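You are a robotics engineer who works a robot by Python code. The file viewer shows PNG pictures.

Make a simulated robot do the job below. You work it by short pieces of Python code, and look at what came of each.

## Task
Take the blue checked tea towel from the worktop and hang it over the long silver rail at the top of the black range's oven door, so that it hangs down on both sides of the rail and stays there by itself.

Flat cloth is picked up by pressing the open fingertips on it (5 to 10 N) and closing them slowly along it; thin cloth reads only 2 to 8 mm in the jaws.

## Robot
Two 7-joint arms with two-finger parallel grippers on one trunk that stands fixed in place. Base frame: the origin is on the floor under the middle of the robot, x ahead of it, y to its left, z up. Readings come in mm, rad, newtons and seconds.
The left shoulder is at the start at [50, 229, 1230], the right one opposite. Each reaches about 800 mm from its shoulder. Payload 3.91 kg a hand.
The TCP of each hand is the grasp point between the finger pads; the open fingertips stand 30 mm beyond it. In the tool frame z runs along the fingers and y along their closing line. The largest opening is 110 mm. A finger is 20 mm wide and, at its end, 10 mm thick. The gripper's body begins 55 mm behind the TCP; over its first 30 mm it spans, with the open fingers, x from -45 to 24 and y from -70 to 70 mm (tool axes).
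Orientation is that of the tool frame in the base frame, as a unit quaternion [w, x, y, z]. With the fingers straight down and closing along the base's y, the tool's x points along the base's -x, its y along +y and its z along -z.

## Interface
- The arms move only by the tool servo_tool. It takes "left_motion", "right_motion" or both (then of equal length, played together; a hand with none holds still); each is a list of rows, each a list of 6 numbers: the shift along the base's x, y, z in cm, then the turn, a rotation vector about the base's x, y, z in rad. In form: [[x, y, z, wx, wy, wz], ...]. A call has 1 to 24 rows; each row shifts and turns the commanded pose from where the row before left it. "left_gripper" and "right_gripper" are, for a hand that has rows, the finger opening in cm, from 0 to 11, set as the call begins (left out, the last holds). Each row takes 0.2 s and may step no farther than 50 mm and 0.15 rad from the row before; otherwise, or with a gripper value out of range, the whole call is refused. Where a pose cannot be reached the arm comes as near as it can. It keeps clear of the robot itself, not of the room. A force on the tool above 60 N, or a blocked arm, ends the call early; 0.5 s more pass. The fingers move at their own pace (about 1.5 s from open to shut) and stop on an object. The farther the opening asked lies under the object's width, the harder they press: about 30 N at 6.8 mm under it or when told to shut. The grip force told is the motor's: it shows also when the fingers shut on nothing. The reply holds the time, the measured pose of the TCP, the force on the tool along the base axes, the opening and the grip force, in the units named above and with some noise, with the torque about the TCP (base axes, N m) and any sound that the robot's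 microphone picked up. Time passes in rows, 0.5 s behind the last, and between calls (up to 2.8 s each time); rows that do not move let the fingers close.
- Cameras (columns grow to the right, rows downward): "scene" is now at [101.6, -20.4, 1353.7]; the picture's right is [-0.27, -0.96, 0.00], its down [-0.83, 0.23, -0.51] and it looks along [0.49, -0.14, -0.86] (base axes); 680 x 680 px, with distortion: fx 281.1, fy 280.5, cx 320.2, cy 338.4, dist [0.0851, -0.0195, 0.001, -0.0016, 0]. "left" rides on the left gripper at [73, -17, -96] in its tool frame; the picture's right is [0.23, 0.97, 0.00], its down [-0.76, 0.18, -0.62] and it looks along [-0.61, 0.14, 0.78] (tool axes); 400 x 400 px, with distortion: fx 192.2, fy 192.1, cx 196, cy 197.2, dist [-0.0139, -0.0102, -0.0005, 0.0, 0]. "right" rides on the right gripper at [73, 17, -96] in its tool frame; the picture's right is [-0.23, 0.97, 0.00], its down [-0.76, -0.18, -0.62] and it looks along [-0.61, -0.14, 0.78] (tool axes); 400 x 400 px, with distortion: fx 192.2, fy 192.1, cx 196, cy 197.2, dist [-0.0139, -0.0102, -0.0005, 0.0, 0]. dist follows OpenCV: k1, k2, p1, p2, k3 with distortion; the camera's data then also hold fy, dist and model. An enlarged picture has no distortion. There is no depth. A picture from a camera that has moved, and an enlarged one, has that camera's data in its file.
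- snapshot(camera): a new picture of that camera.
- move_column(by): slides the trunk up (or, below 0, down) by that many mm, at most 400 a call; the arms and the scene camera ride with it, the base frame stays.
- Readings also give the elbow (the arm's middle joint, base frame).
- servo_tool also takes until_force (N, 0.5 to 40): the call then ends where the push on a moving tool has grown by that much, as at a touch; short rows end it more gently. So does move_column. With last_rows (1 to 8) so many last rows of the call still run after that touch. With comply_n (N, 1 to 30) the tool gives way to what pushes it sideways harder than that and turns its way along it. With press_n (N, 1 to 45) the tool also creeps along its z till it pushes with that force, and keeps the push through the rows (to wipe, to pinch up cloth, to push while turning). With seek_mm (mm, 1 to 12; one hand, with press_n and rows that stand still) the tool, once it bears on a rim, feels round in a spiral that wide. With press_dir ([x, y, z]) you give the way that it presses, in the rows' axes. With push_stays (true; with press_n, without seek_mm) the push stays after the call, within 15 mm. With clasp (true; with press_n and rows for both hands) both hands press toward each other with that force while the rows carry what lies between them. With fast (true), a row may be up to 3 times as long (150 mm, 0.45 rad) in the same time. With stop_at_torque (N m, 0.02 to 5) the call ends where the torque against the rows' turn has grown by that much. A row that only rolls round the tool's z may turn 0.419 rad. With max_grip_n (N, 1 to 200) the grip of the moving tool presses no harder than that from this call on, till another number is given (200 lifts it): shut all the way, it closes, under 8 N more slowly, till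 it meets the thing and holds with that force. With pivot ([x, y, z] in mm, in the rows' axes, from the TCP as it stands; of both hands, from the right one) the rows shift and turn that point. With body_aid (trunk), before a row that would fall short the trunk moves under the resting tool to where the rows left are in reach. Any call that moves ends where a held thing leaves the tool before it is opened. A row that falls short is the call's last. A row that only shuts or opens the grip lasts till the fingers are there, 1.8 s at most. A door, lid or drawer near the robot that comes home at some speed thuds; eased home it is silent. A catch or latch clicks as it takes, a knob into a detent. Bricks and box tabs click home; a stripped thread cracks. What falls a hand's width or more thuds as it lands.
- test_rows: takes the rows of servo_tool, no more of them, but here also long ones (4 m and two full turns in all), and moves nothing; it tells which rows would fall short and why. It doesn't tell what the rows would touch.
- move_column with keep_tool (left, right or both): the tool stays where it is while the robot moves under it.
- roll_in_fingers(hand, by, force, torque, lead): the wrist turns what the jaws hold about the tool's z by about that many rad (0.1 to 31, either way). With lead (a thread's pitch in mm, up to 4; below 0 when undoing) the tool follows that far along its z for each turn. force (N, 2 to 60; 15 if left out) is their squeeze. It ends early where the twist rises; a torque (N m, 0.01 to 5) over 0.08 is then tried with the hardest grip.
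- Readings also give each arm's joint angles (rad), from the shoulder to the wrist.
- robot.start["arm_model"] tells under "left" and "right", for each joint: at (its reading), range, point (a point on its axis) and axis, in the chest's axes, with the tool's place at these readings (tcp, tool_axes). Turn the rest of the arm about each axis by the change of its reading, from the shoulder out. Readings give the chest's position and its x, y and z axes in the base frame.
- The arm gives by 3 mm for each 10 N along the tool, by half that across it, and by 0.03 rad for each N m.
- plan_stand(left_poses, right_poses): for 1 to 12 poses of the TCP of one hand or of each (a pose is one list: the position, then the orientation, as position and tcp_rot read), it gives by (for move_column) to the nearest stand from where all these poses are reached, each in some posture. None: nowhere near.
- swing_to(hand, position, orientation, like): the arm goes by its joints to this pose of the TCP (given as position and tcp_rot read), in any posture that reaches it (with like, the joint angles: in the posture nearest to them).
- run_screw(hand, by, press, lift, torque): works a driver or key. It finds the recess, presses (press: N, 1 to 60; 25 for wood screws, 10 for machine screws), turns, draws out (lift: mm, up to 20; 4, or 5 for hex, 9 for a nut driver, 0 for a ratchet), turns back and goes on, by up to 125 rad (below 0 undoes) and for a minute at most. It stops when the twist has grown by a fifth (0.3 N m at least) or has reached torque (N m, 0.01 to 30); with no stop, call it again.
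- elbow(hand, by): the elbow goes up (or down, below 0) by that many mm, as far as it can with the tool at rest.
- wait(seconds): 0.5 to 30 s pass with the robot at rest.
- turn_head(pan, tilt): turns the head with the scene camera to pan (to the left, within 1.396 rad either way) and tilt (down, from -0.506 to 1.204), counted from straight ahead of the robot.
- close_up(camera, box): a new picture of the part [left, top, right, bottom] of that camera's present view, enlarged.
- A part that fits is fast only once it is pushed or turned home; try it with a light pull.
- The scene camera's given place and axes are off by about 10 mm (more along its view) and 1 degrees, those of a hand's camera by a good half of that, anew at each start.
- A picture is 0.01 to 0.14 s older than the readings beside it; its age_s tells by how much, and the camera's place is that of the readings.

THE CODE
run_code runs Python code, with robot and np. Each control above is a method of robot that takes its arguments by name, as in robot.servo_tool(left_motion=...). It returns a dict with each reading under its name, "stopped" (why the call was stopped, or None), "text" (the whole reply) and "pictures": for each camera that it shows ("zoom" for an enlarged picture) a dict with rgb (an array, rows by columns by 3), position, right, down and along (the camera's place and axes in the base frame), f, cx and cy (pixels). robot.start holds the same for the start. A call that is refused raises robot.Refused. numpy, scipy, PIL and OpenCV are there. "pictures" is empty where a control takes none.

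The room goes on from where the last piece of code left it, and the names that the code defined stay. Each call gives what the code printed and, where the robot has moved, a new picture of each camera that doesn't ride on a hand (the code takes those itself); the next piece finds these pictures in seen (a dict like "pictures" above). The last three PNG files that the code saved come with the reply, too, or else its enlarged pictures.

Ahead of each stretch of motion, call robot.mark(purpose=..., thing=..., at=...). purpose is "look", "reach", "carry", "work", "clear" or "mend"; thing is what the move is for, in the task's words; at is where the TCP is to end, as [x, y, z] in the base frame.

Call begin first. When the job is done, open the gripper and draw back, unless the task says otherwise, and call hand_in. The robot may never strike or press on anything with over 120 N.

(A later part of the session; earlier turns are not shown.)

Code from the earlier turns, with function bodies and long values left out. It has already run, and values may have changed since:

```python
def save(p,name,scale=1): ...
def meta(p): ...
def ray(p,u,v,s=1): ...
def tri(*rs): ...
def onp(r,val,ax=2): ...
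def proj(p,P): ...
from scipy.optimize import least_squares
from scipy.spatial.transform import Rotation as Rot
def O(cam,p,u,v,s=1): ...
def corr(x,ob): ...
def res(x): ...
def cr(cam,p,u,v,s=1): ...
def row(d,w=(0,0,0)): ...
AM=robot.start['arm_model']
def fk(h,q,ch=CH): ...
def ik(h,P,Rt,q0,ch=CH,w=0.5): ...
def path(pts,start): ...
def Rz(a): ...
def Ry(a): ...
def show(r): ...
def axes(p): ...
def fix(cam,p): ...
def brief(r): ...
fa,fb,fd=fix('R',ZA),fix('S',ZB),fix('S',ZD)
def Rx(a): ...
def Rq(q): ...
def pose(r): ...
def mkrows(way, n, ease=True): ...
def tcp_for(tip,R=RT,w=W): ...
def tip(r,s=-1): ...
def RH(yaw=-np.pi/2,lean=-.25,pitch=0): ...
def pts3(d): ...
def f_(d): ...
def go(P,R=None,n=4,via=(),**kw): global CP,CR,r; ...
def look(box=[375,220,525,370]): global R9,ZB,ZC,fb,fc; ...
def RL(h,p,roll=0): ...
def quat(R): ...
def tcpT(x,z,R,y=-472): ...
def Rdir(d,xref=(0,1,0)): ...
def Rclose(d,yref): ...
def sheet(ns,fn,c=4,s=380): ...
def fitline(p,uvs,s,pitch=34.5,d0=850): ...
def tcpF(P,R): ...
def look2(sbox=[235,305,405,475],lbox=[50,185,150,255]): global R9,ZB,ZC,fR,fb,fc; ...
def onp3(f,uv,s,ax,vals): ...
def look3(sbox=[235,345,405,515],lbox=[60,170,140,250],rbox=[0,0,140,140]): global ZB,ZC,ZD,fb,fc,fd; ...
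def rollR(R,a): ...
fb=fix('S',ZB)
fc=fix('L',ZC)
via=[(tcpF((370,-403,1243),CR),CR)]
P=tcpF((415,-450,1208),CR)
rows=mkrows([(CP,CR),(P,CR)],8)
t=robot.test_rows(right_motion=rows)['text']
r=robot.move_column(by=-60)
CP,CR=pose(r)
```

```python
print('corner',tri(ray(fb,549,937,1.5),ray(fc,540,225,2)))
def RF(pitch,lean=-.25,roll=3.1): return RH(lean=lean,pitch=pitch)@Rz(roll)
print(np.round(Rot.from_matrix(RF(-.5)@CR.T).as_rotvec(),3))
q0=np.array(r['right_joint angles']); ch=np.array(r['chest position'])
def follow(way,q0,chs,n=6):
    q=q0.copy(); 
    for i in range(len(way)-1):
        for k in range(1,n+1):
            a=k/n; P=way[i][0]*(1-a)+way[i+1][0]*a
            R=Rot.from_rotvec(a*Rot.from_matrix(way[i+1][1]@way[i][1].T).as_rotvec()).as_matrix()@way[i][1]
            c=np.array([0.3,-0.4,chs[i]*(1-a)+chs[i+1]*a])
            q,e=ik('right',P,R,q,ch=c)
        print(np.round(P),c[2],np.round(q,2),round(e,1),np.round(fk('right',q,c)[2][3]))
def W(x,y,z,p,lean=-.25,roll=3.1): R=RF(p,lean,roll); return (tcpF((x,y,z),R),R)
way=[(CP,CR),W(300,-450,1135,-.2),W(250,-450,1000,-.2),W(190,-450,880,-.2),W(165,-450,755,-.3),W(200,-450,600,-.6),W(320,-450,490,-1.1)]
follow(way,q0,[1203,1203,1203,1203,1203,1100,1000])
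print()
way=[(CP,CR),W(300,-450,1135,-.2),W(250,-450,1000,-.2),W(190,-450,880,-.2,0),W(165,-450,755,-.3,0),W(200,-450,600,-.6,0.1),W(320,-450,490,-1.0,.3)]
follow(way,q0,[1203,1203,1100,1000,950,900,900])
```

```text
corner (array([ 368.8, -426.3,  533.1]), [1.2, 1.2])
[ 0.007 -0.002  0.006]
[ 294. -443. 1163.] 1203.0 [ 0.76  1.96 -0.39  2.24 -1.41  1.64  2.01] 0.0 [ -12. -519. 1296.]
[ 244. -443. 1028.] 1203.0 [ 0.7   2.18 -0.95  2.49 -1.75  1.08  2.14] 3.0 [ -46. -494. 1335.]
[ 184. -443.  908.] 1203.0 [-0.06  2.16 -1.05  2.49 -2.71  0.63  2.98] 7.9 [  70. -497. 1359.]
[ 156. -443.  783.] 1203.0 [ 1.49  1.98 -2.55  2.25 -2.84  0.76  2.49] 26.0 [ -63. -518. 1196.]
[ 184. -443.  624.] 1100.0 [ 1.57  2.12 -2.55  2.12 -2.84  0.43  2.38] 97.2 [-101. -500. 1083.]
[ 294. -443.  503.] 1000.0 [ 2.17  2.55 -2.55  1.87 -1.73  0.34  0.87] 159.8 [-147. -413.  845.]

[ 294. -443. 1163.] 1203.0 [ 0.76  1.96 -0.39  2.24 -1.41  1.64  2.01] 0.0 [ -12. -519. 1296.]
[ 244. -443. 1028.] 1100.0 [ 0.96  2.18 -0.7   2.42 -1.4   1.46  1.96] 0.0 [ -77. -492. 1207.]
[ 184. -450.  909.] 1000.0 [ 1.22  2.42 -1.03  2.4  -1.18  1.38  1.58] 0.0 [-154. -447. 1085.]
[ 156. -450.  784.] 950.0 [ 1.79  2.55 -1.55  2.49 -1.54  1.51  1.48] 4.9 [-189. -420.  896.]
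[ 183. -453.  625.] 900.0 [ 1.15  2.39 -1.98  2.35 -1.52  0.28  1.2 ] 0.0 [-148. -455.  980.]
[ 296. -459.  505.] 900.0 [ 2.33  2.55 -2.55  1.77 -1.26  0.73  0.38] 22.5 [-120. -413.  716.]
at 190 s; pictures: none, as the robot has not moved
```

```python
lo,hi=np.array(AM['right']['range']).T
def ikm(P,Rt,q0,chz,wq=0.3):
    c=np.array([0.3,-0.4,chz]); mid=(lo+hi)/2; half=(hi-lo)/2
    def f(q):
        p,R,_=fk('right',q,c); return np.r_[p-P,300*Rot.from_matrix(R@Rt.T).as_rotvec(),3*((q-mid)/half)**4,wq*(q-q0)]
    s=least_squares(f,np.clip(q0,lo+.03,hi-.03),bounds=(lo+.02,hi-.02)); q=s.x
    return q,np.linalg.norm(s.fun[:6]),np.minimum(q-lo,hi-q).min(),fk('right',q,c)[2][3]
qs=np.array([-0.1,1.2,-0.7,1.6,-2.0,1.0,2.3])
for chz in (900,980,1060):
  for p,lean in [(-.7,-.25),(-1.0,-.25),(-1.0,0),(-1.0,-.6),(-1.3,-.25)]:
    P,R=W(325,-440,485,p,lean)
    q,e,m,el=ikm(P,R,qs,chz); print(chz,p,lean,np.round(q,2),round(e,1),round(m,2),np.round(el))
```

```text
900 -0.7 -0.25 [-0.5   0.05  0.55  2.15 -2.8   0.99  1.19] 0.1 0.06 [ -83. -257.  621.]
900 -1.0 -0.25 [-0.57 -0.06  0.61  2.05 -2.44  0.57  0.86] 0.1 0.34 [-104. -221.  631.]
900 -1.0 0 [-0.09  1.55 -1.18  1.96 -1.14 -0.79  0.94] 0.0 0.56 [  56. -539.  875.]
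900 -1.0 -0.6 [ 0.42  1.42 -1.12  2.16 -2.84  1.28  2.98] 152.4 0.02 [  84. -533.  845.]
900 -1.3 -0.25 [-0.81  0.42  0.2   1.86 -1.87 -0.27  0.75] 0.0 0.34 [-140. -361.  692.]
980 -0.7 -0.25 [-0.43 -0.04  0.56  1.88 -2.78  0.77  0.99] 0.1 0.08 [ -64. -226.  691.]
980 -1.0 -0.25 [-0.54 -0.    0.52  1.75 -2.22  0.34  0.62] 0.0 0.4 [ -94. -238.  705.]
980 -1.0 0 [-0.13  1.29 -1.13  1.66 -1.29 -0.73  1.  ] 0.0 0.85 [  46. -523.  877.]
980 -1.0 -0.6 [-0.33 -0.38  0.7   1.74 -2.73  0.15  0.68] 0.4 0.02 [ -30. -126.  698.]
980 -1.3 -0.25 [-0.55  0.05  0.45  1.52 -0.53  0.35 -0.95] 0.0 0.45 [ -95. -253.  706.]
1060 -0.7 -0.25 [-0.33 -0.08  0.61  1.56 -2.67  0.56  0.76] 0.1 0.19 [ -34. -217.  761.]
1060 -1.0 -0.25 [-0.15  0.94 -1.01  1.39 -1.13 -0.82  0.72] 0.0 1.0 [  31. -470.  865.]
1060 -1.0 0 [-0.11  1.03 -1.1   1.3  -1.53 -0.67  1.18] 0.0 1.05 [  41. -485.  884.]
1060 -1.0 -0.6 [-0.23  0.69 -0.75  1.36 -0.99 -1.04  0.32] 0.0 0.92 [   8. -415.  815.]
1060 -1.3 -0.25 [-0.16  0.75 -0.98  1.07 -1.57 -1.04  1.12] 0.0 0.97 [  23. -429.  824.]
at 190 s; pictures: none, as the robot has not moved
```

```python
def tst(way):
    rows=[]
    for i in range(len(way)-1):
        rows.append(row(way[i+1][0]-way[i][0],Rot.from_matrix(way[i+1][1]@way[i][1].T).as_rotvec()))
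    return robot.test_rows(right_motion=rows)['text']
for l1,l2,l3,p in [(0,.25,.5,-.25),(0,.3,.6,0),(-.1,0,0,-.15),(.1,.5,.7,-.3),(-.25,-.25,-.25,0)]:
    way=[(CP,CR),W(300,-450,1130,-.3,-.15),W(235,-445,960,p,l1),W(190,-440,800,p,l2),W(215,-435,700,p,l3)]
    print(l1,l2,l3,p,tst(way))
```

```text
0 0.25 0.5 -0.25 every row is in reach
0 0.3 0.6 0 every row is in reach
-0.1 0 0 -0.15 every row is in reach
0.1 0.5 0.7 -0.3 every row is in reach
-0.25 -0.25 -0.25 0 every row is in reach
at 190 s; pictures: scene
```

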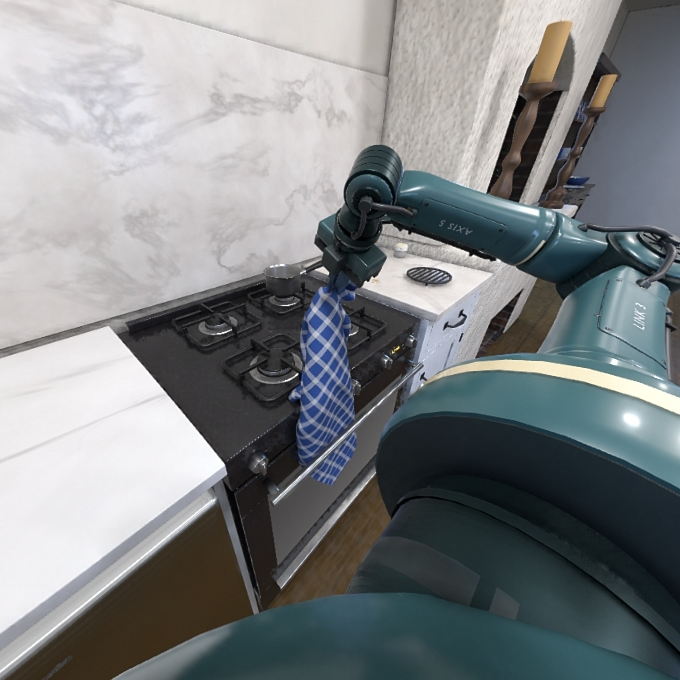

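```python
T=W(275,-455,1105,-.27,-.12)
via=[W(335,-452,1148,-.38,-.2)]
robot.mark(purpose='work',thing='blue checked tea towel',at=np.round(T[0]).tolist())
go(T[0],T[1],n=11,via=via); print(tip(r,0),r['right_joint angles'],r['right_elbow'])
look3(sbox=[245,310,435,500],rbox=[120,0,400,280],lbox=[55,150,160,255])
```

```text
192.9 None pos [266.8, -453.6, 1133.9] rot [-0.051, 0.708, -0.691, 0.138] F [-0.6, -0.5, 0.0] T [-0.01, -0.06, 0.05] w 4.0 g 29.8
[ 274.8 -457.2 1105.2] [-0.705, 1.225, 1.36, 2.302, -1.593, 2.009, 1.909] [-2.7, -525.0, 1135.3]
at 194 s; pictures: scene, ZD.png, ZB.png, ZC.png
```

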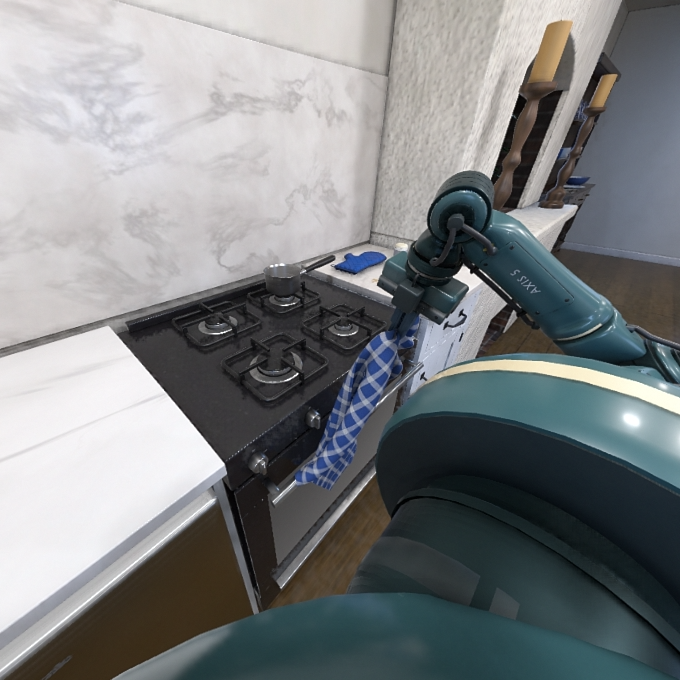

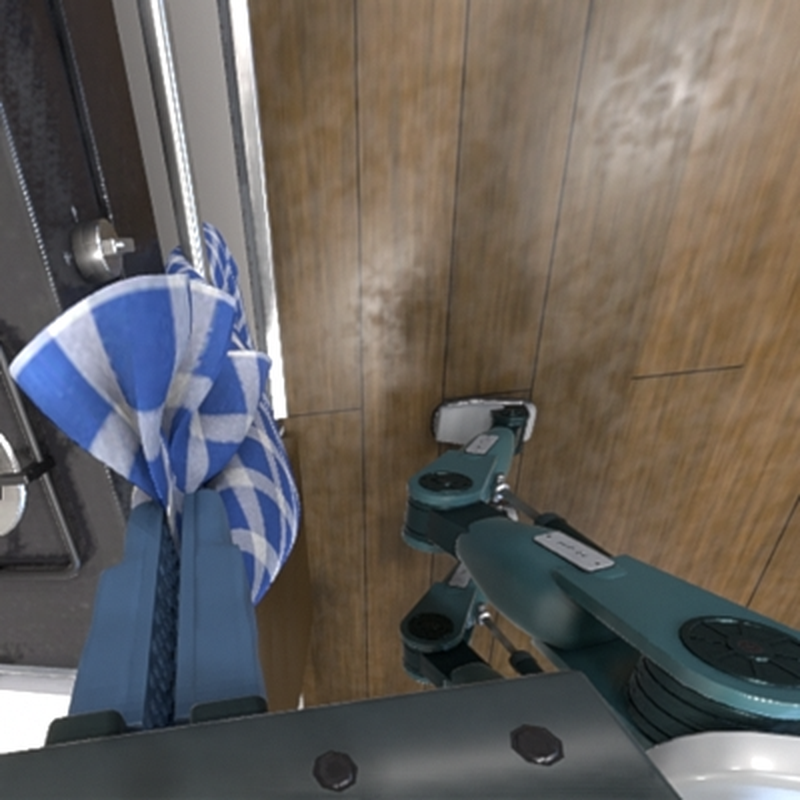

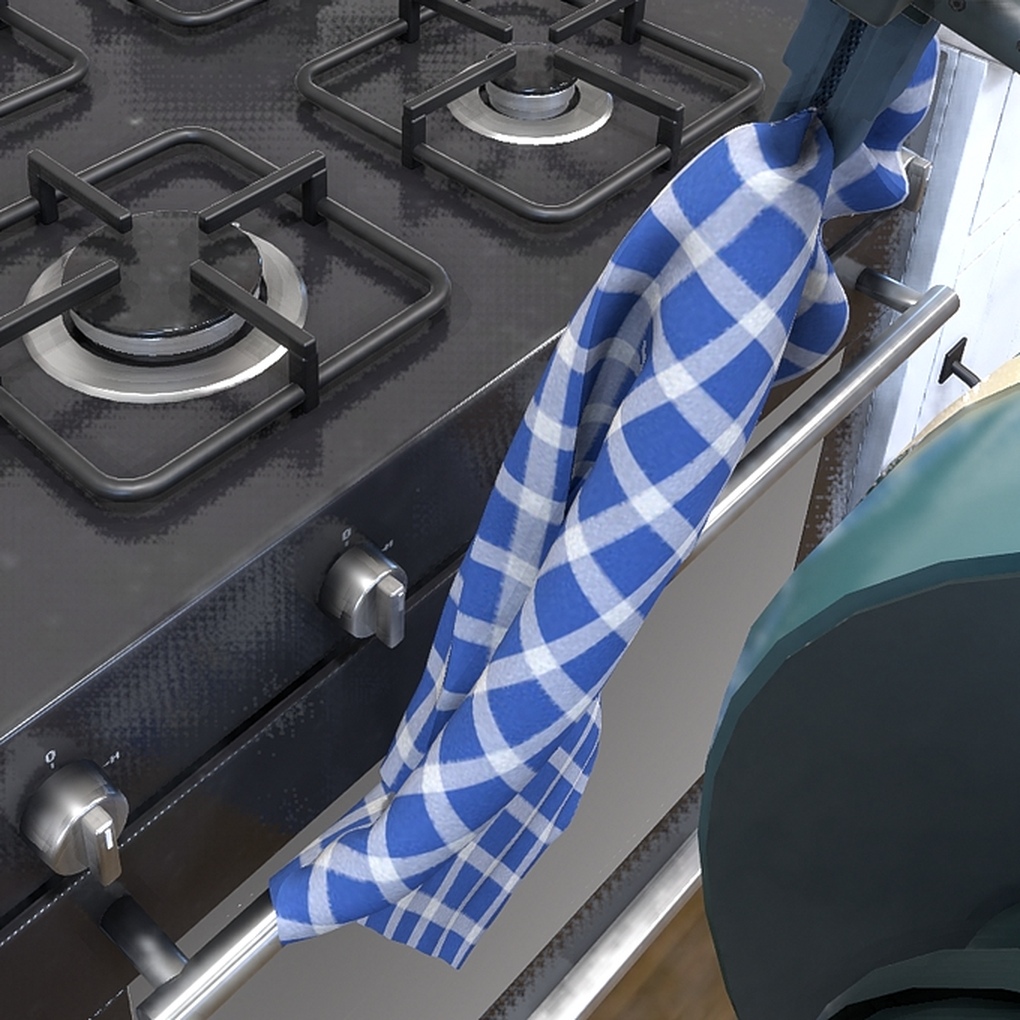

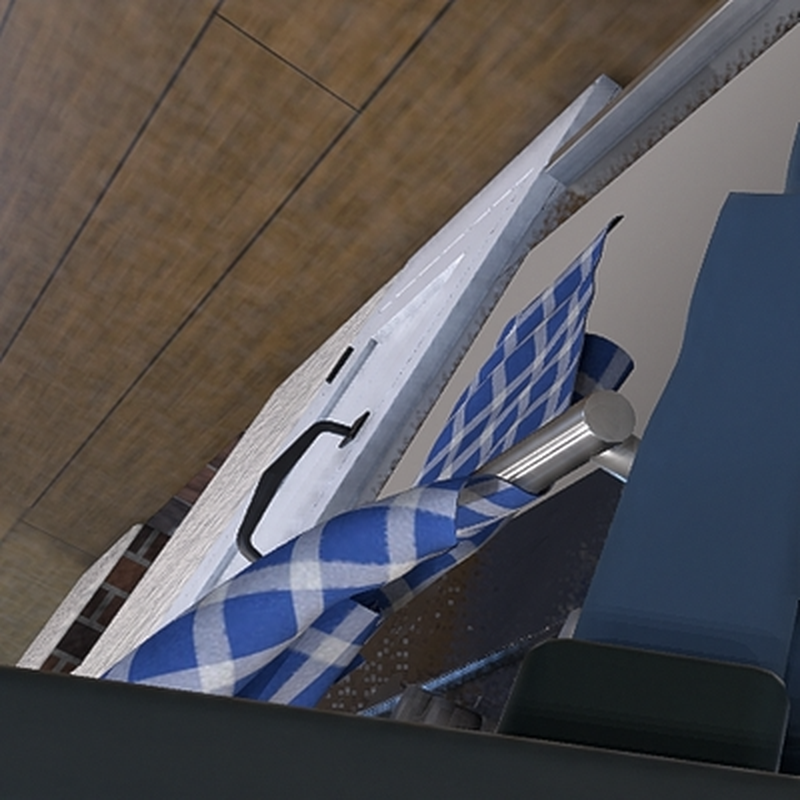

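```python
print('corner',tri(ray(fb,457,968,1.5),ray(fc,622,217,2)))
T=W(325,-448,975,-.25,0)
via=[W(322,-452,1060,-.27,-.08)]
rows=mkrows([(CP,CR),via[0],T],11)
t=robot.test_rows(right_motion=rows)['text']; print(t)
if t.startswith('every'):
    robot.mark(purpose='work',thing='blue checked tea towel',at=np.round(T[0]).tolist())
    go(T[0],T[1],n=11,via=via); print(tip(r,0),r['right_joint angles'],r['right_elbow'])
    look3(sbox=[245,330,435,520],rbox=[60,0,340,280],lbox=[55,135,175,255])
```

```text
corner (array([ 368.3, -417.4,  517.7]), [1.4, 1.4])
every row is in reach
196.9 None pos [316.4, -450.2, 1002.8] rot [-0.087, 0.715, -0.688, 0.088] F [0.2, -0.7, -1.0] T [-0.05, 0.01, 0.02] w 4.0 g 30.1
[ 323.8 -450.1  973.7] [-0.808, 1.19, 0.939, 2.197, -1.803, 1.559, 1.84] [-12.0, -524.5, 1124.0]
at 198 s; pictures: scene, ZD.png, ZB.png, ZC.png
```

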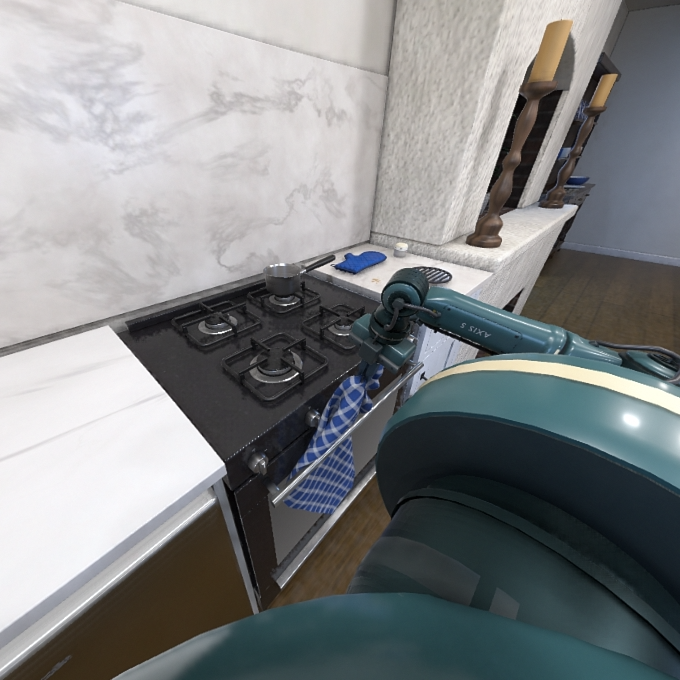

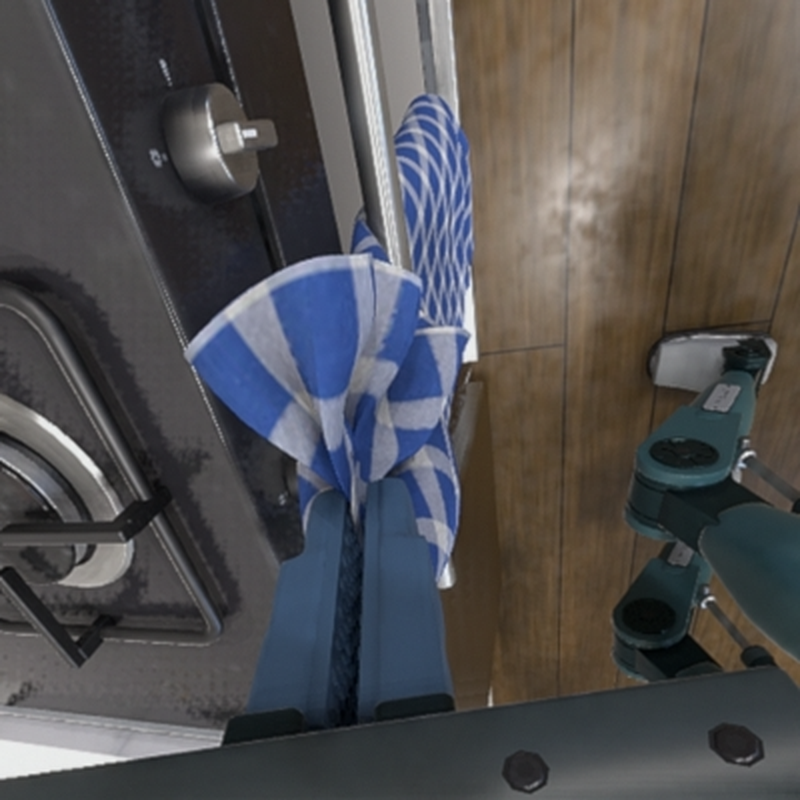

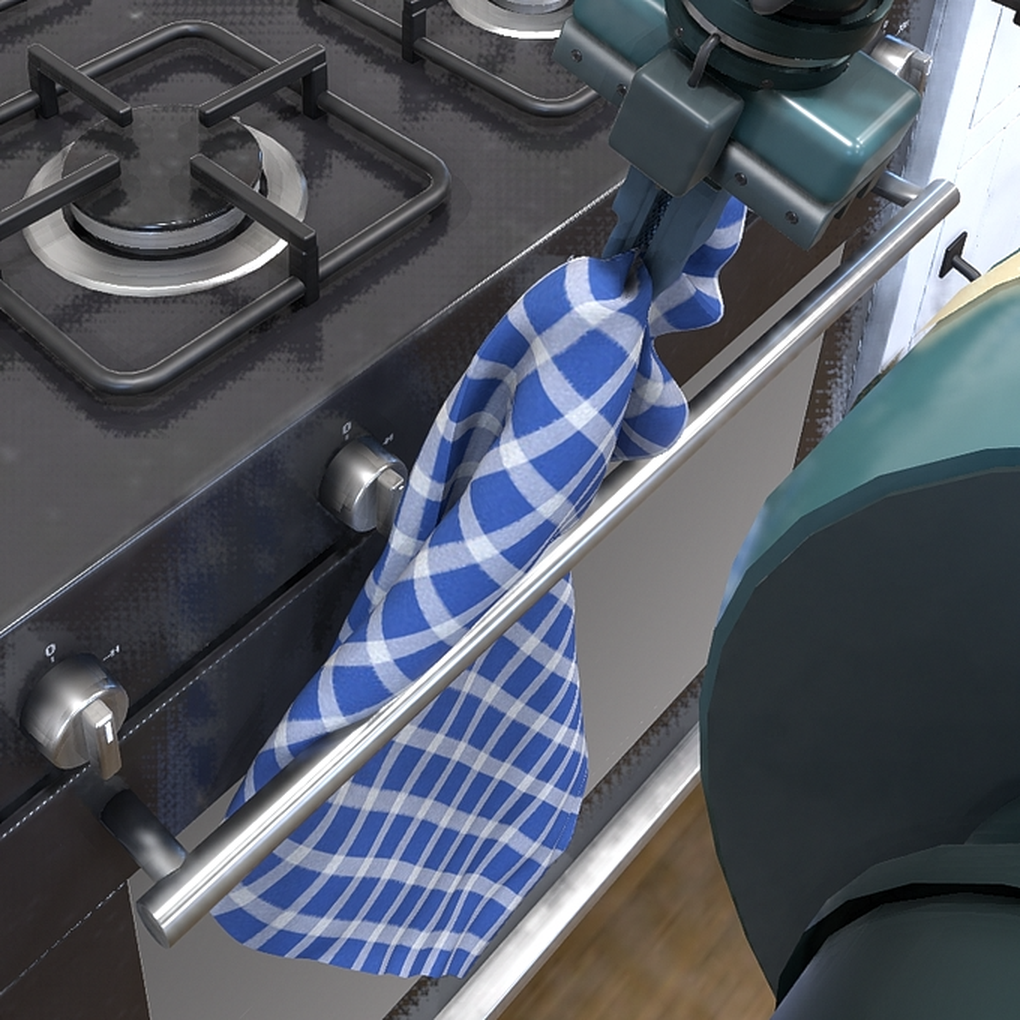

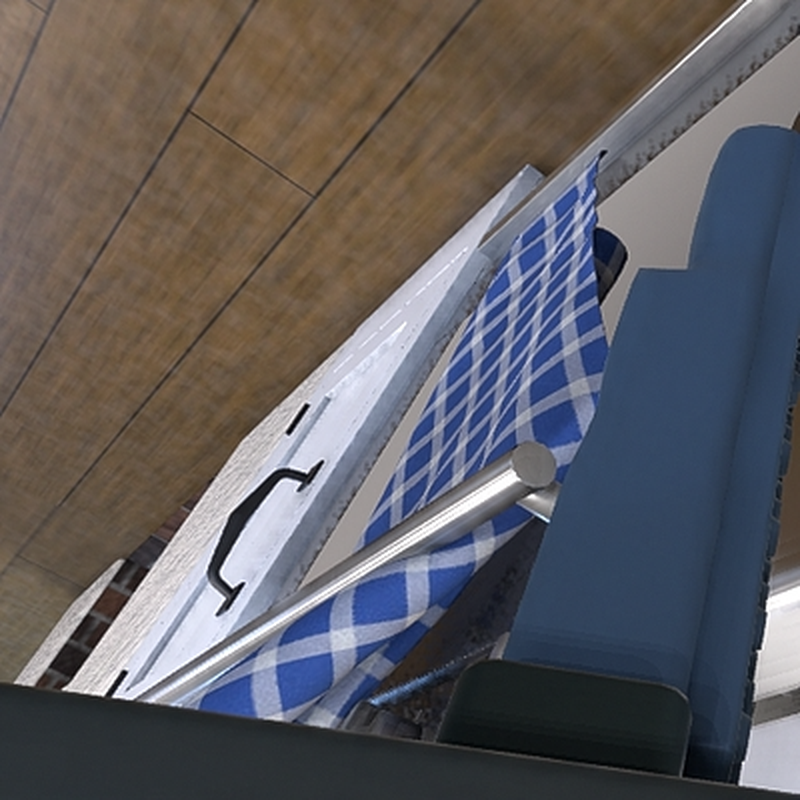

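```python
print('corner',tri(ray(fb,462,977,1.5),ray(fc,606,150,2)))
T=W(215,-432,690,-.25,.5)
via=[W(245,-445,935,-.25,.1),W(185,-438,815,-.25,.3)]
rows=mkrows([(CP,CR)]+via+[T],20)
t=robot.test_rows(right_motion=rows)['text']; print(t)
if t.startswith('every'):
    robot.mark(purpose='work',thing='blue checked tea towel',at=np.round(T[0]).tolist())
    go(T[0],T[1],n=20,via=via); print(tip(r,0),r['right_joint angles'],r['right_elbow'],r['chest position'])
    look3(sbox=[245,360,435,550],rbox=[0,0,300,300],lbox=[45,125,175,255])
```

```text
corner (array([ 359.4, -422. ,  384.2]), [1.5, 1.5])
every row is in reach
202.2 None pos [209.2, -447.4, 715.2] rot [-0.259, 0.715, -0.644, -0.085] F [0.6, -0.4, 0.4] T [0.03, -0.01, 0.03] w 4.0 g 30.2
[ 215.6 -433.   689.7] [-0.581, 0.552, 0.511, 1.543, -1.831, 1.353, 0.857] [-76.3, -396.7, 975.8] [0.6, -0.7, 1202.9]
at 203 s; pictures: scene, ZD.png, ZB.png, ZC.png
```

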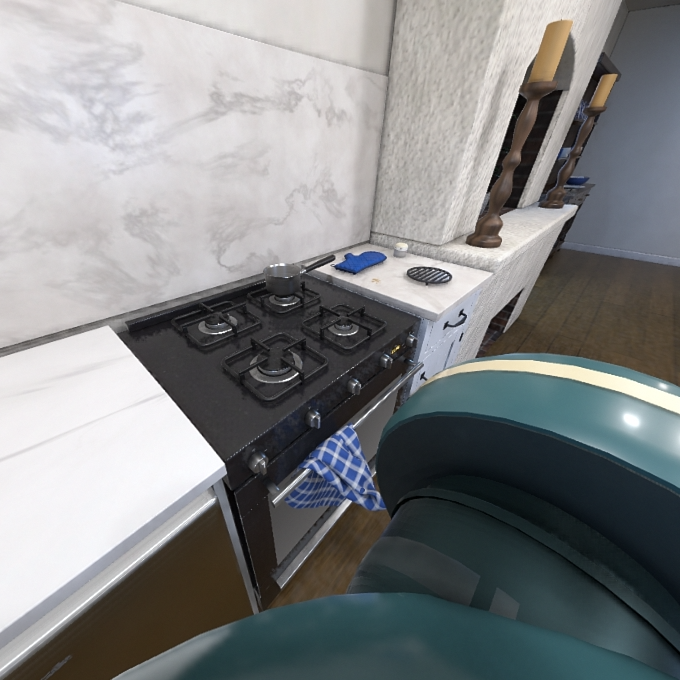

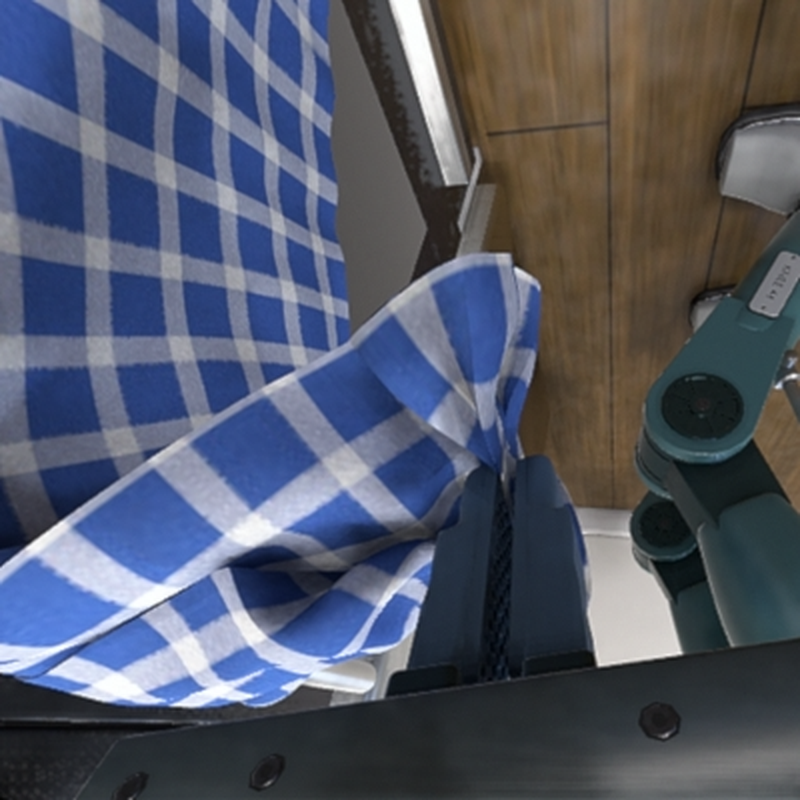

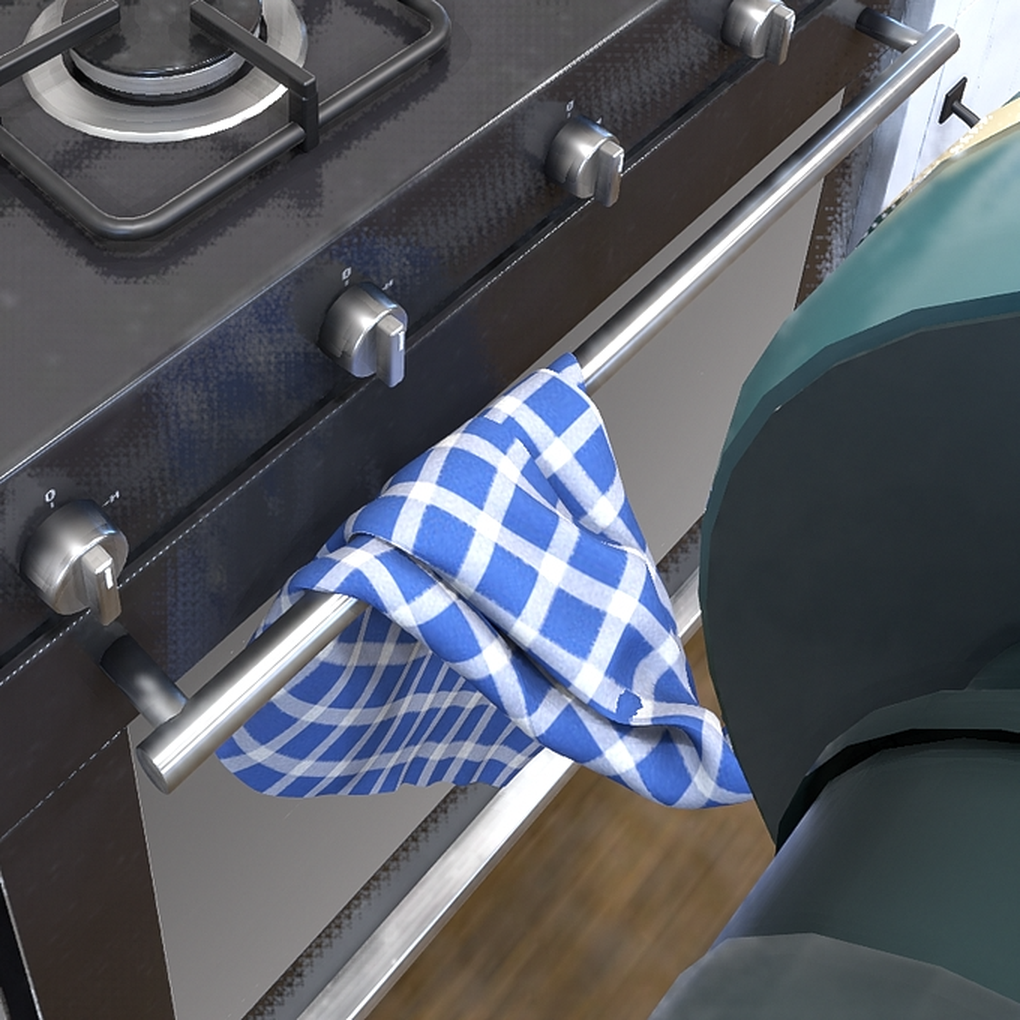

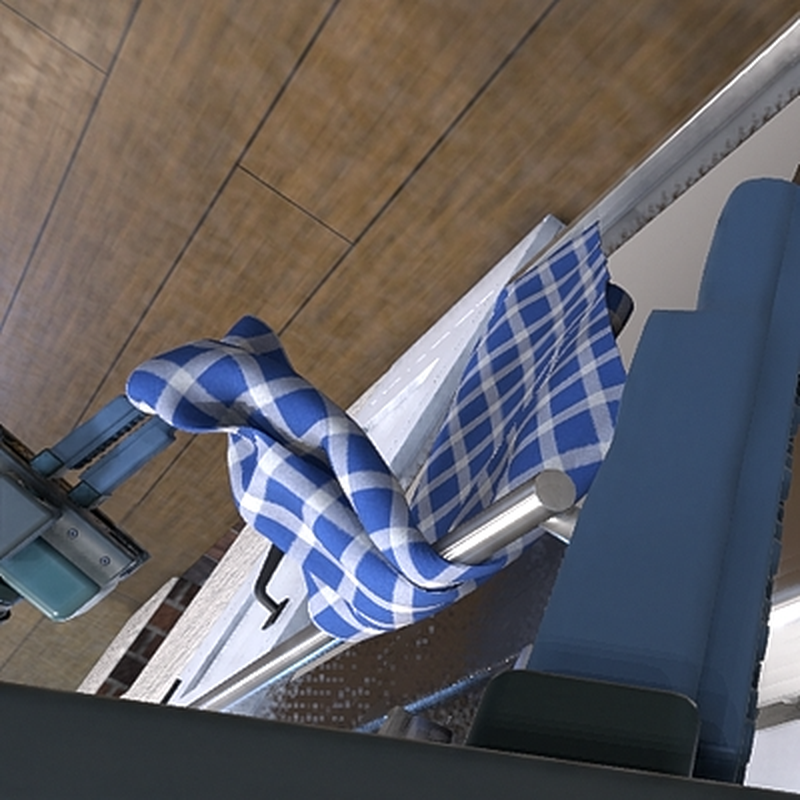

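```python
Za=robot.close_up(camera='left',box=[115,145,165,195])['pictures']['zoom']; save(Za,'Za.png',2); fza=fix('L',Za)
Zb=robot.close_up(camera='scene',box=[275,460,365,550])['pictures']['zoom']; save(Zb,'Zb.png',1.4); fzb=fix('S',Zb)
R9=robot.snapshot(camera='right')['pictures']['right']; save(R9,'R9.png',2); fR=fix('R',R9)
print(tri(ray(fb,502,787,1.5),ray(fc,600,222,2)))
print([onp(ray(fc,600,222,2),y,1) for y in (-400,-420,-440,-460)])
```

```text
(array([ 357.9, -455.2,  384.4]), [0.8, 0.8])
[array([ 348.6, -400. ,  433.9]), array([ 352.2, -420. ,  416.1]), array([ 355.9, -440. ,  398.3]), array([ 359.6, -460. ,  380.5])]
at 203 s; pictures: Za.png, Zb.png, R9.png
```

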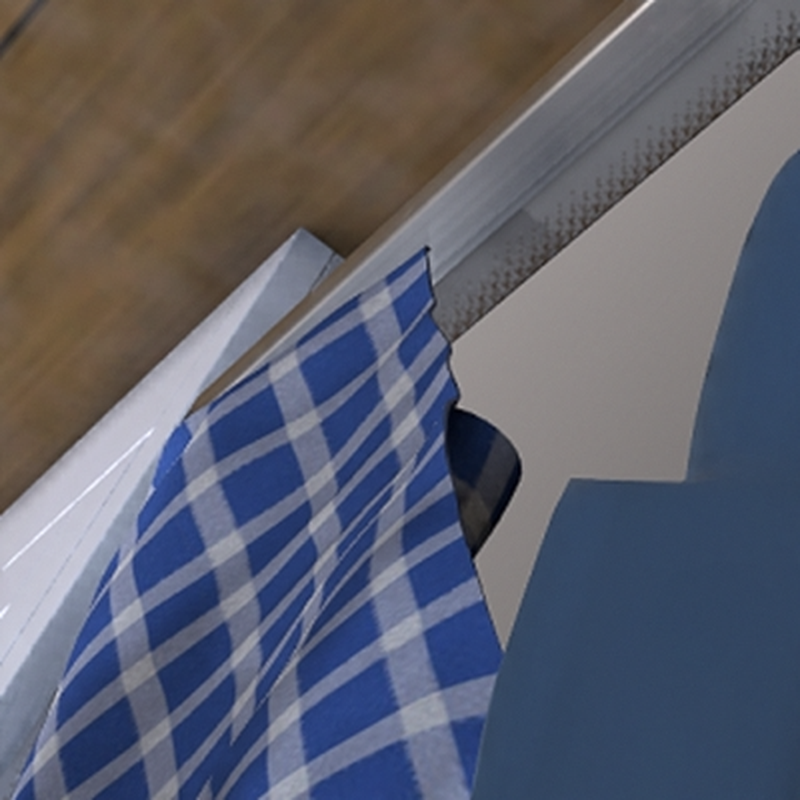

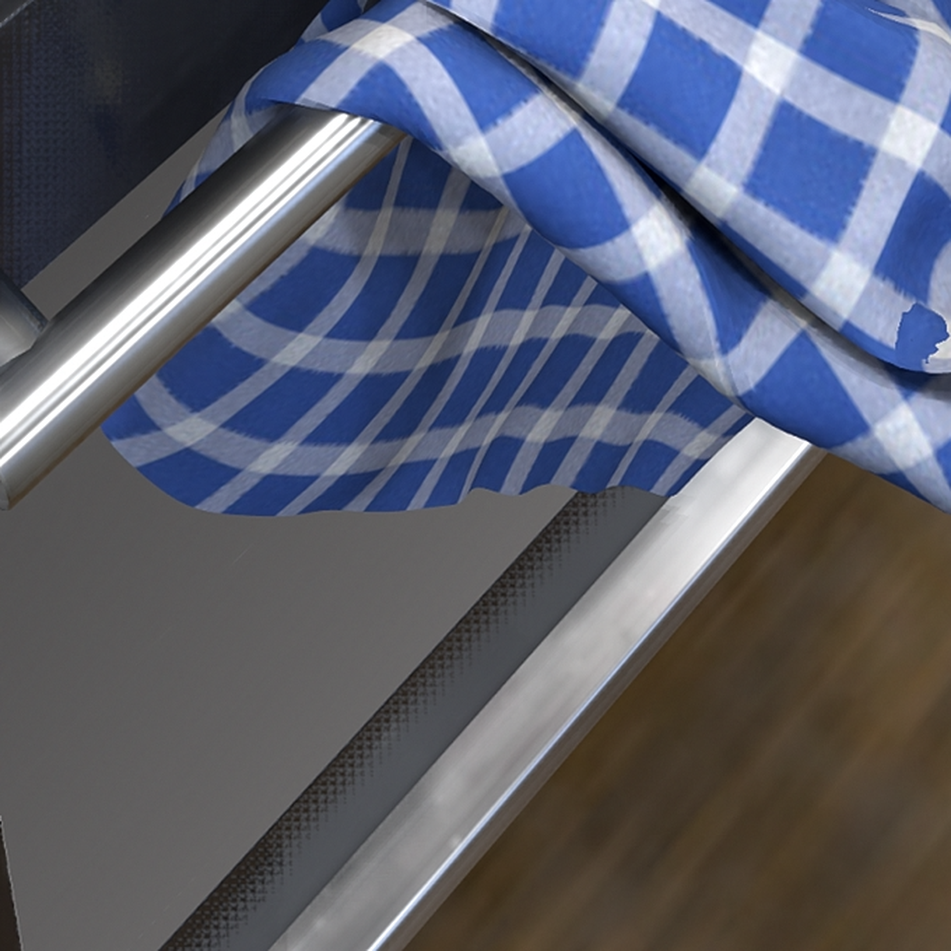

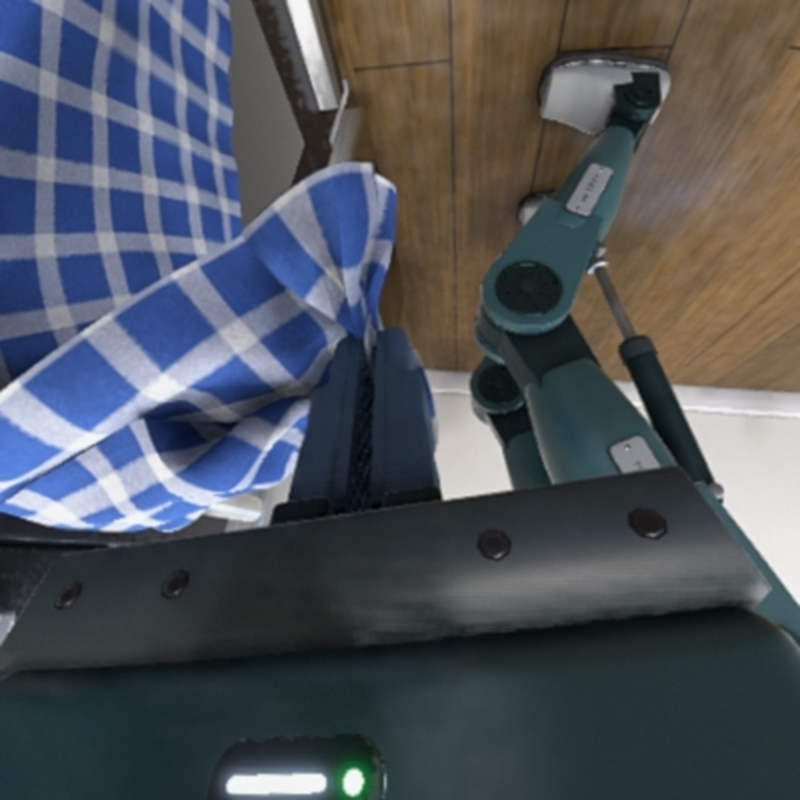

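```python
robot.mark(purpose='work',thing='blue checked tea towel',at=[209,-447,580])
r=robot.move_column(by=-135); brief(r); CP,CR=pose(r); print(tip(r,0),r['chest position'],r['left_position'])
look3(sbox=[255,310,435,490],rbox=[0,0,300,300],lbox=[45,130,175,260])
for l,p,x in [(.6,-.35,320),(.7,-.5,325),(.5,-.25,305)]:
    print(l,p,x,tst([(CP,CR),W(270,-430,510,(p-.25)/2,(l+.5)/2),W(x,-428,485,p,l)]))
```

```text
204.8 None pos [209.2, -448.0, 579.6] rot [-0.259, 0.715, -0.644, -0.084] F [-0.6, -0.5, -0.7] T [0.0, -0.06, 0.03] w 4.0 g 29.2
[ 215.6 -433.6  554. ] [-0.0, -0.1, 1065.4] [271.9, 186.1, 824.2]
0.6 -0.35 320 every row is in reach
0.7 -0.5 325 every row is in reach
0.5 -0.25 305 every row is in reach
at 206 s; pictures: scene, ZD.png, ZB.png, ZC.png
```

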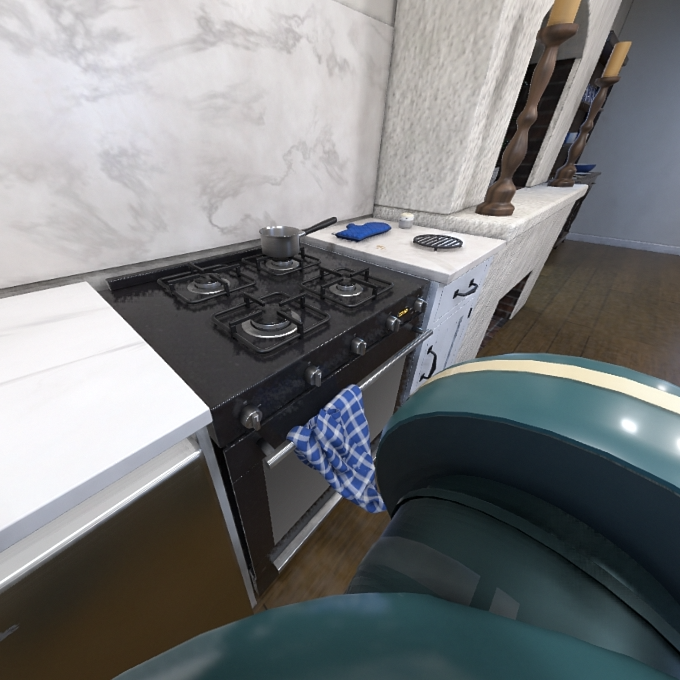

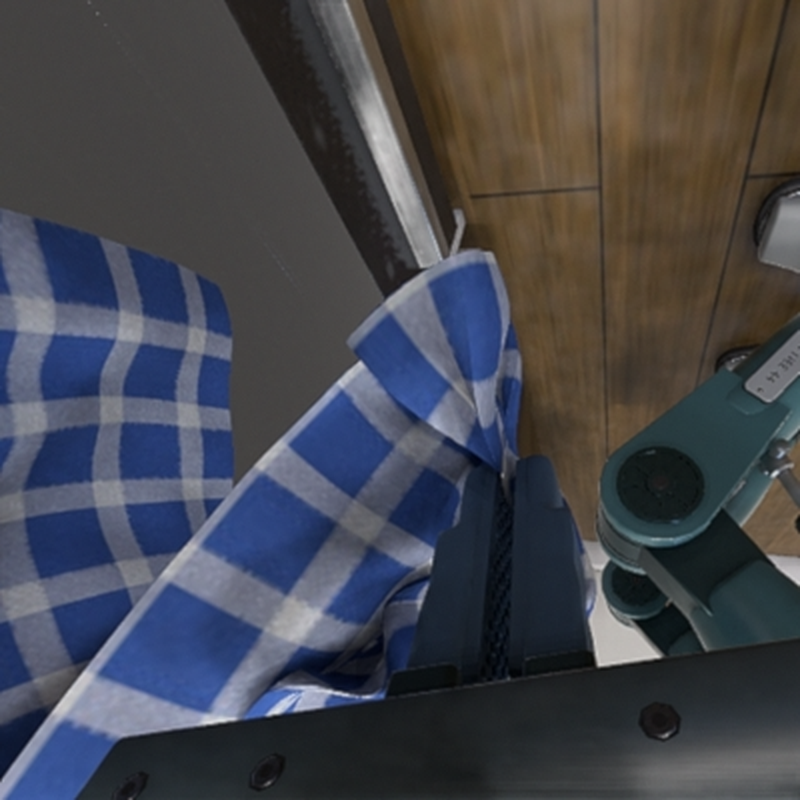

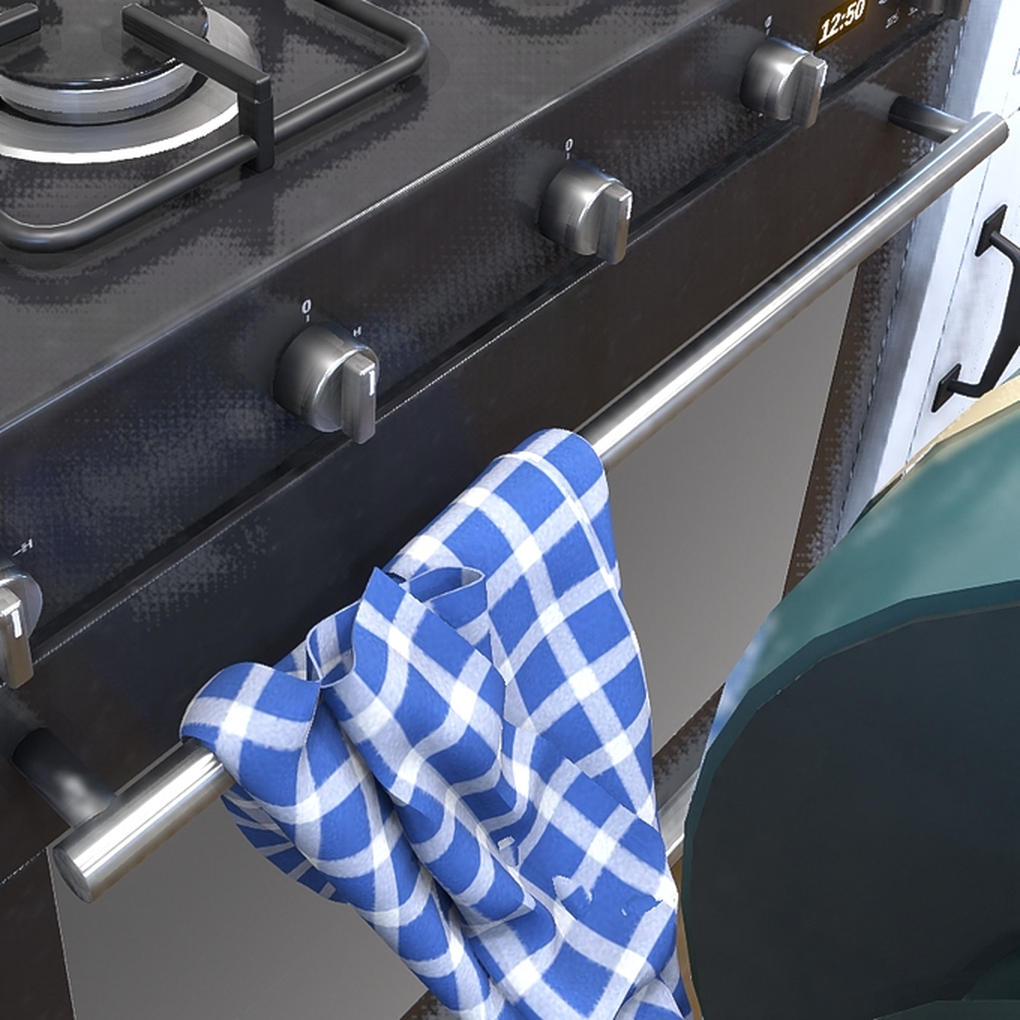

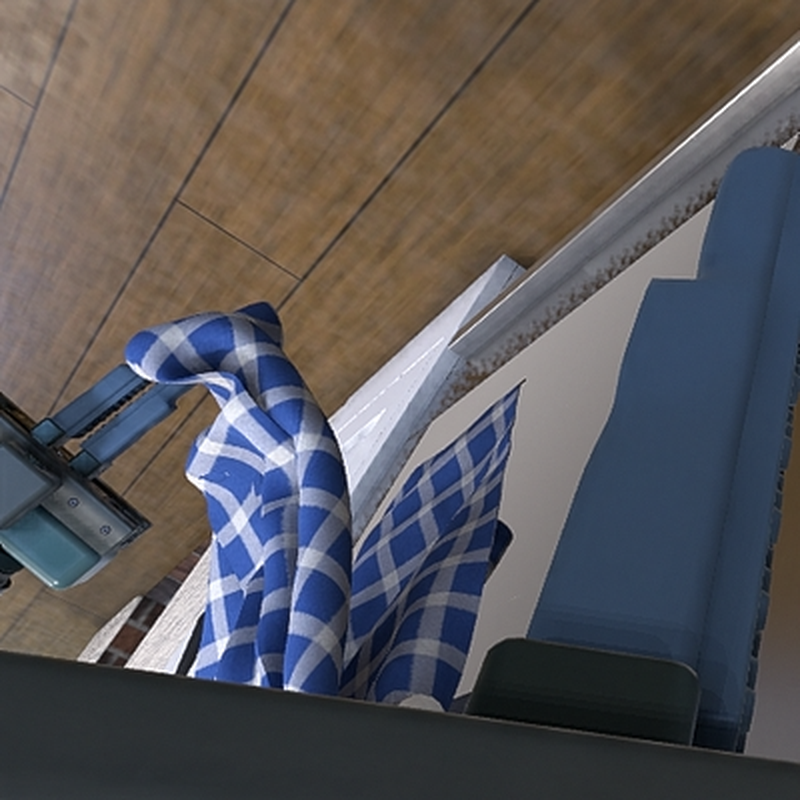

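```python
print('corner',tri(ray(fd,212,283,2),ray(fc,525,380,2)))
print([onp(ray(fc,525,380,2),y,1) for y in (-380,-400,-420,-440,-460)])
Za=robot.close_up(camera='left',box=[60,170,150,260])['pictures']['zoom']; save(Za,'Za.png',2.5); fza=fix('L',Za)
Zb=robot.close_up(camera='scene',box=[270,375,410,520])['pictures']['zoom']; save(Zb,'Zb.png',1.6); fzb=fix('S',Zb)
R9=robot.snapshot(camera='right')['pictures']['right']; save(R9,'R9.png',2.4); fR=fix('R',R9)
```

```text
corner (array([ 378.6, -429.2,  452.5]), [1.2, 1.2])
[array([ 367.1, -380. ,  482.8]), array([ 371.5, -400. ,  470.1]), array([ 375.8, -420. ,  457.4]), array([ 380.1, -440. ,  444.7]), array([ 384.5, -460. ,  432. ])]
at 206 s; pictures: Za.png, Zb.png, R9.png
```

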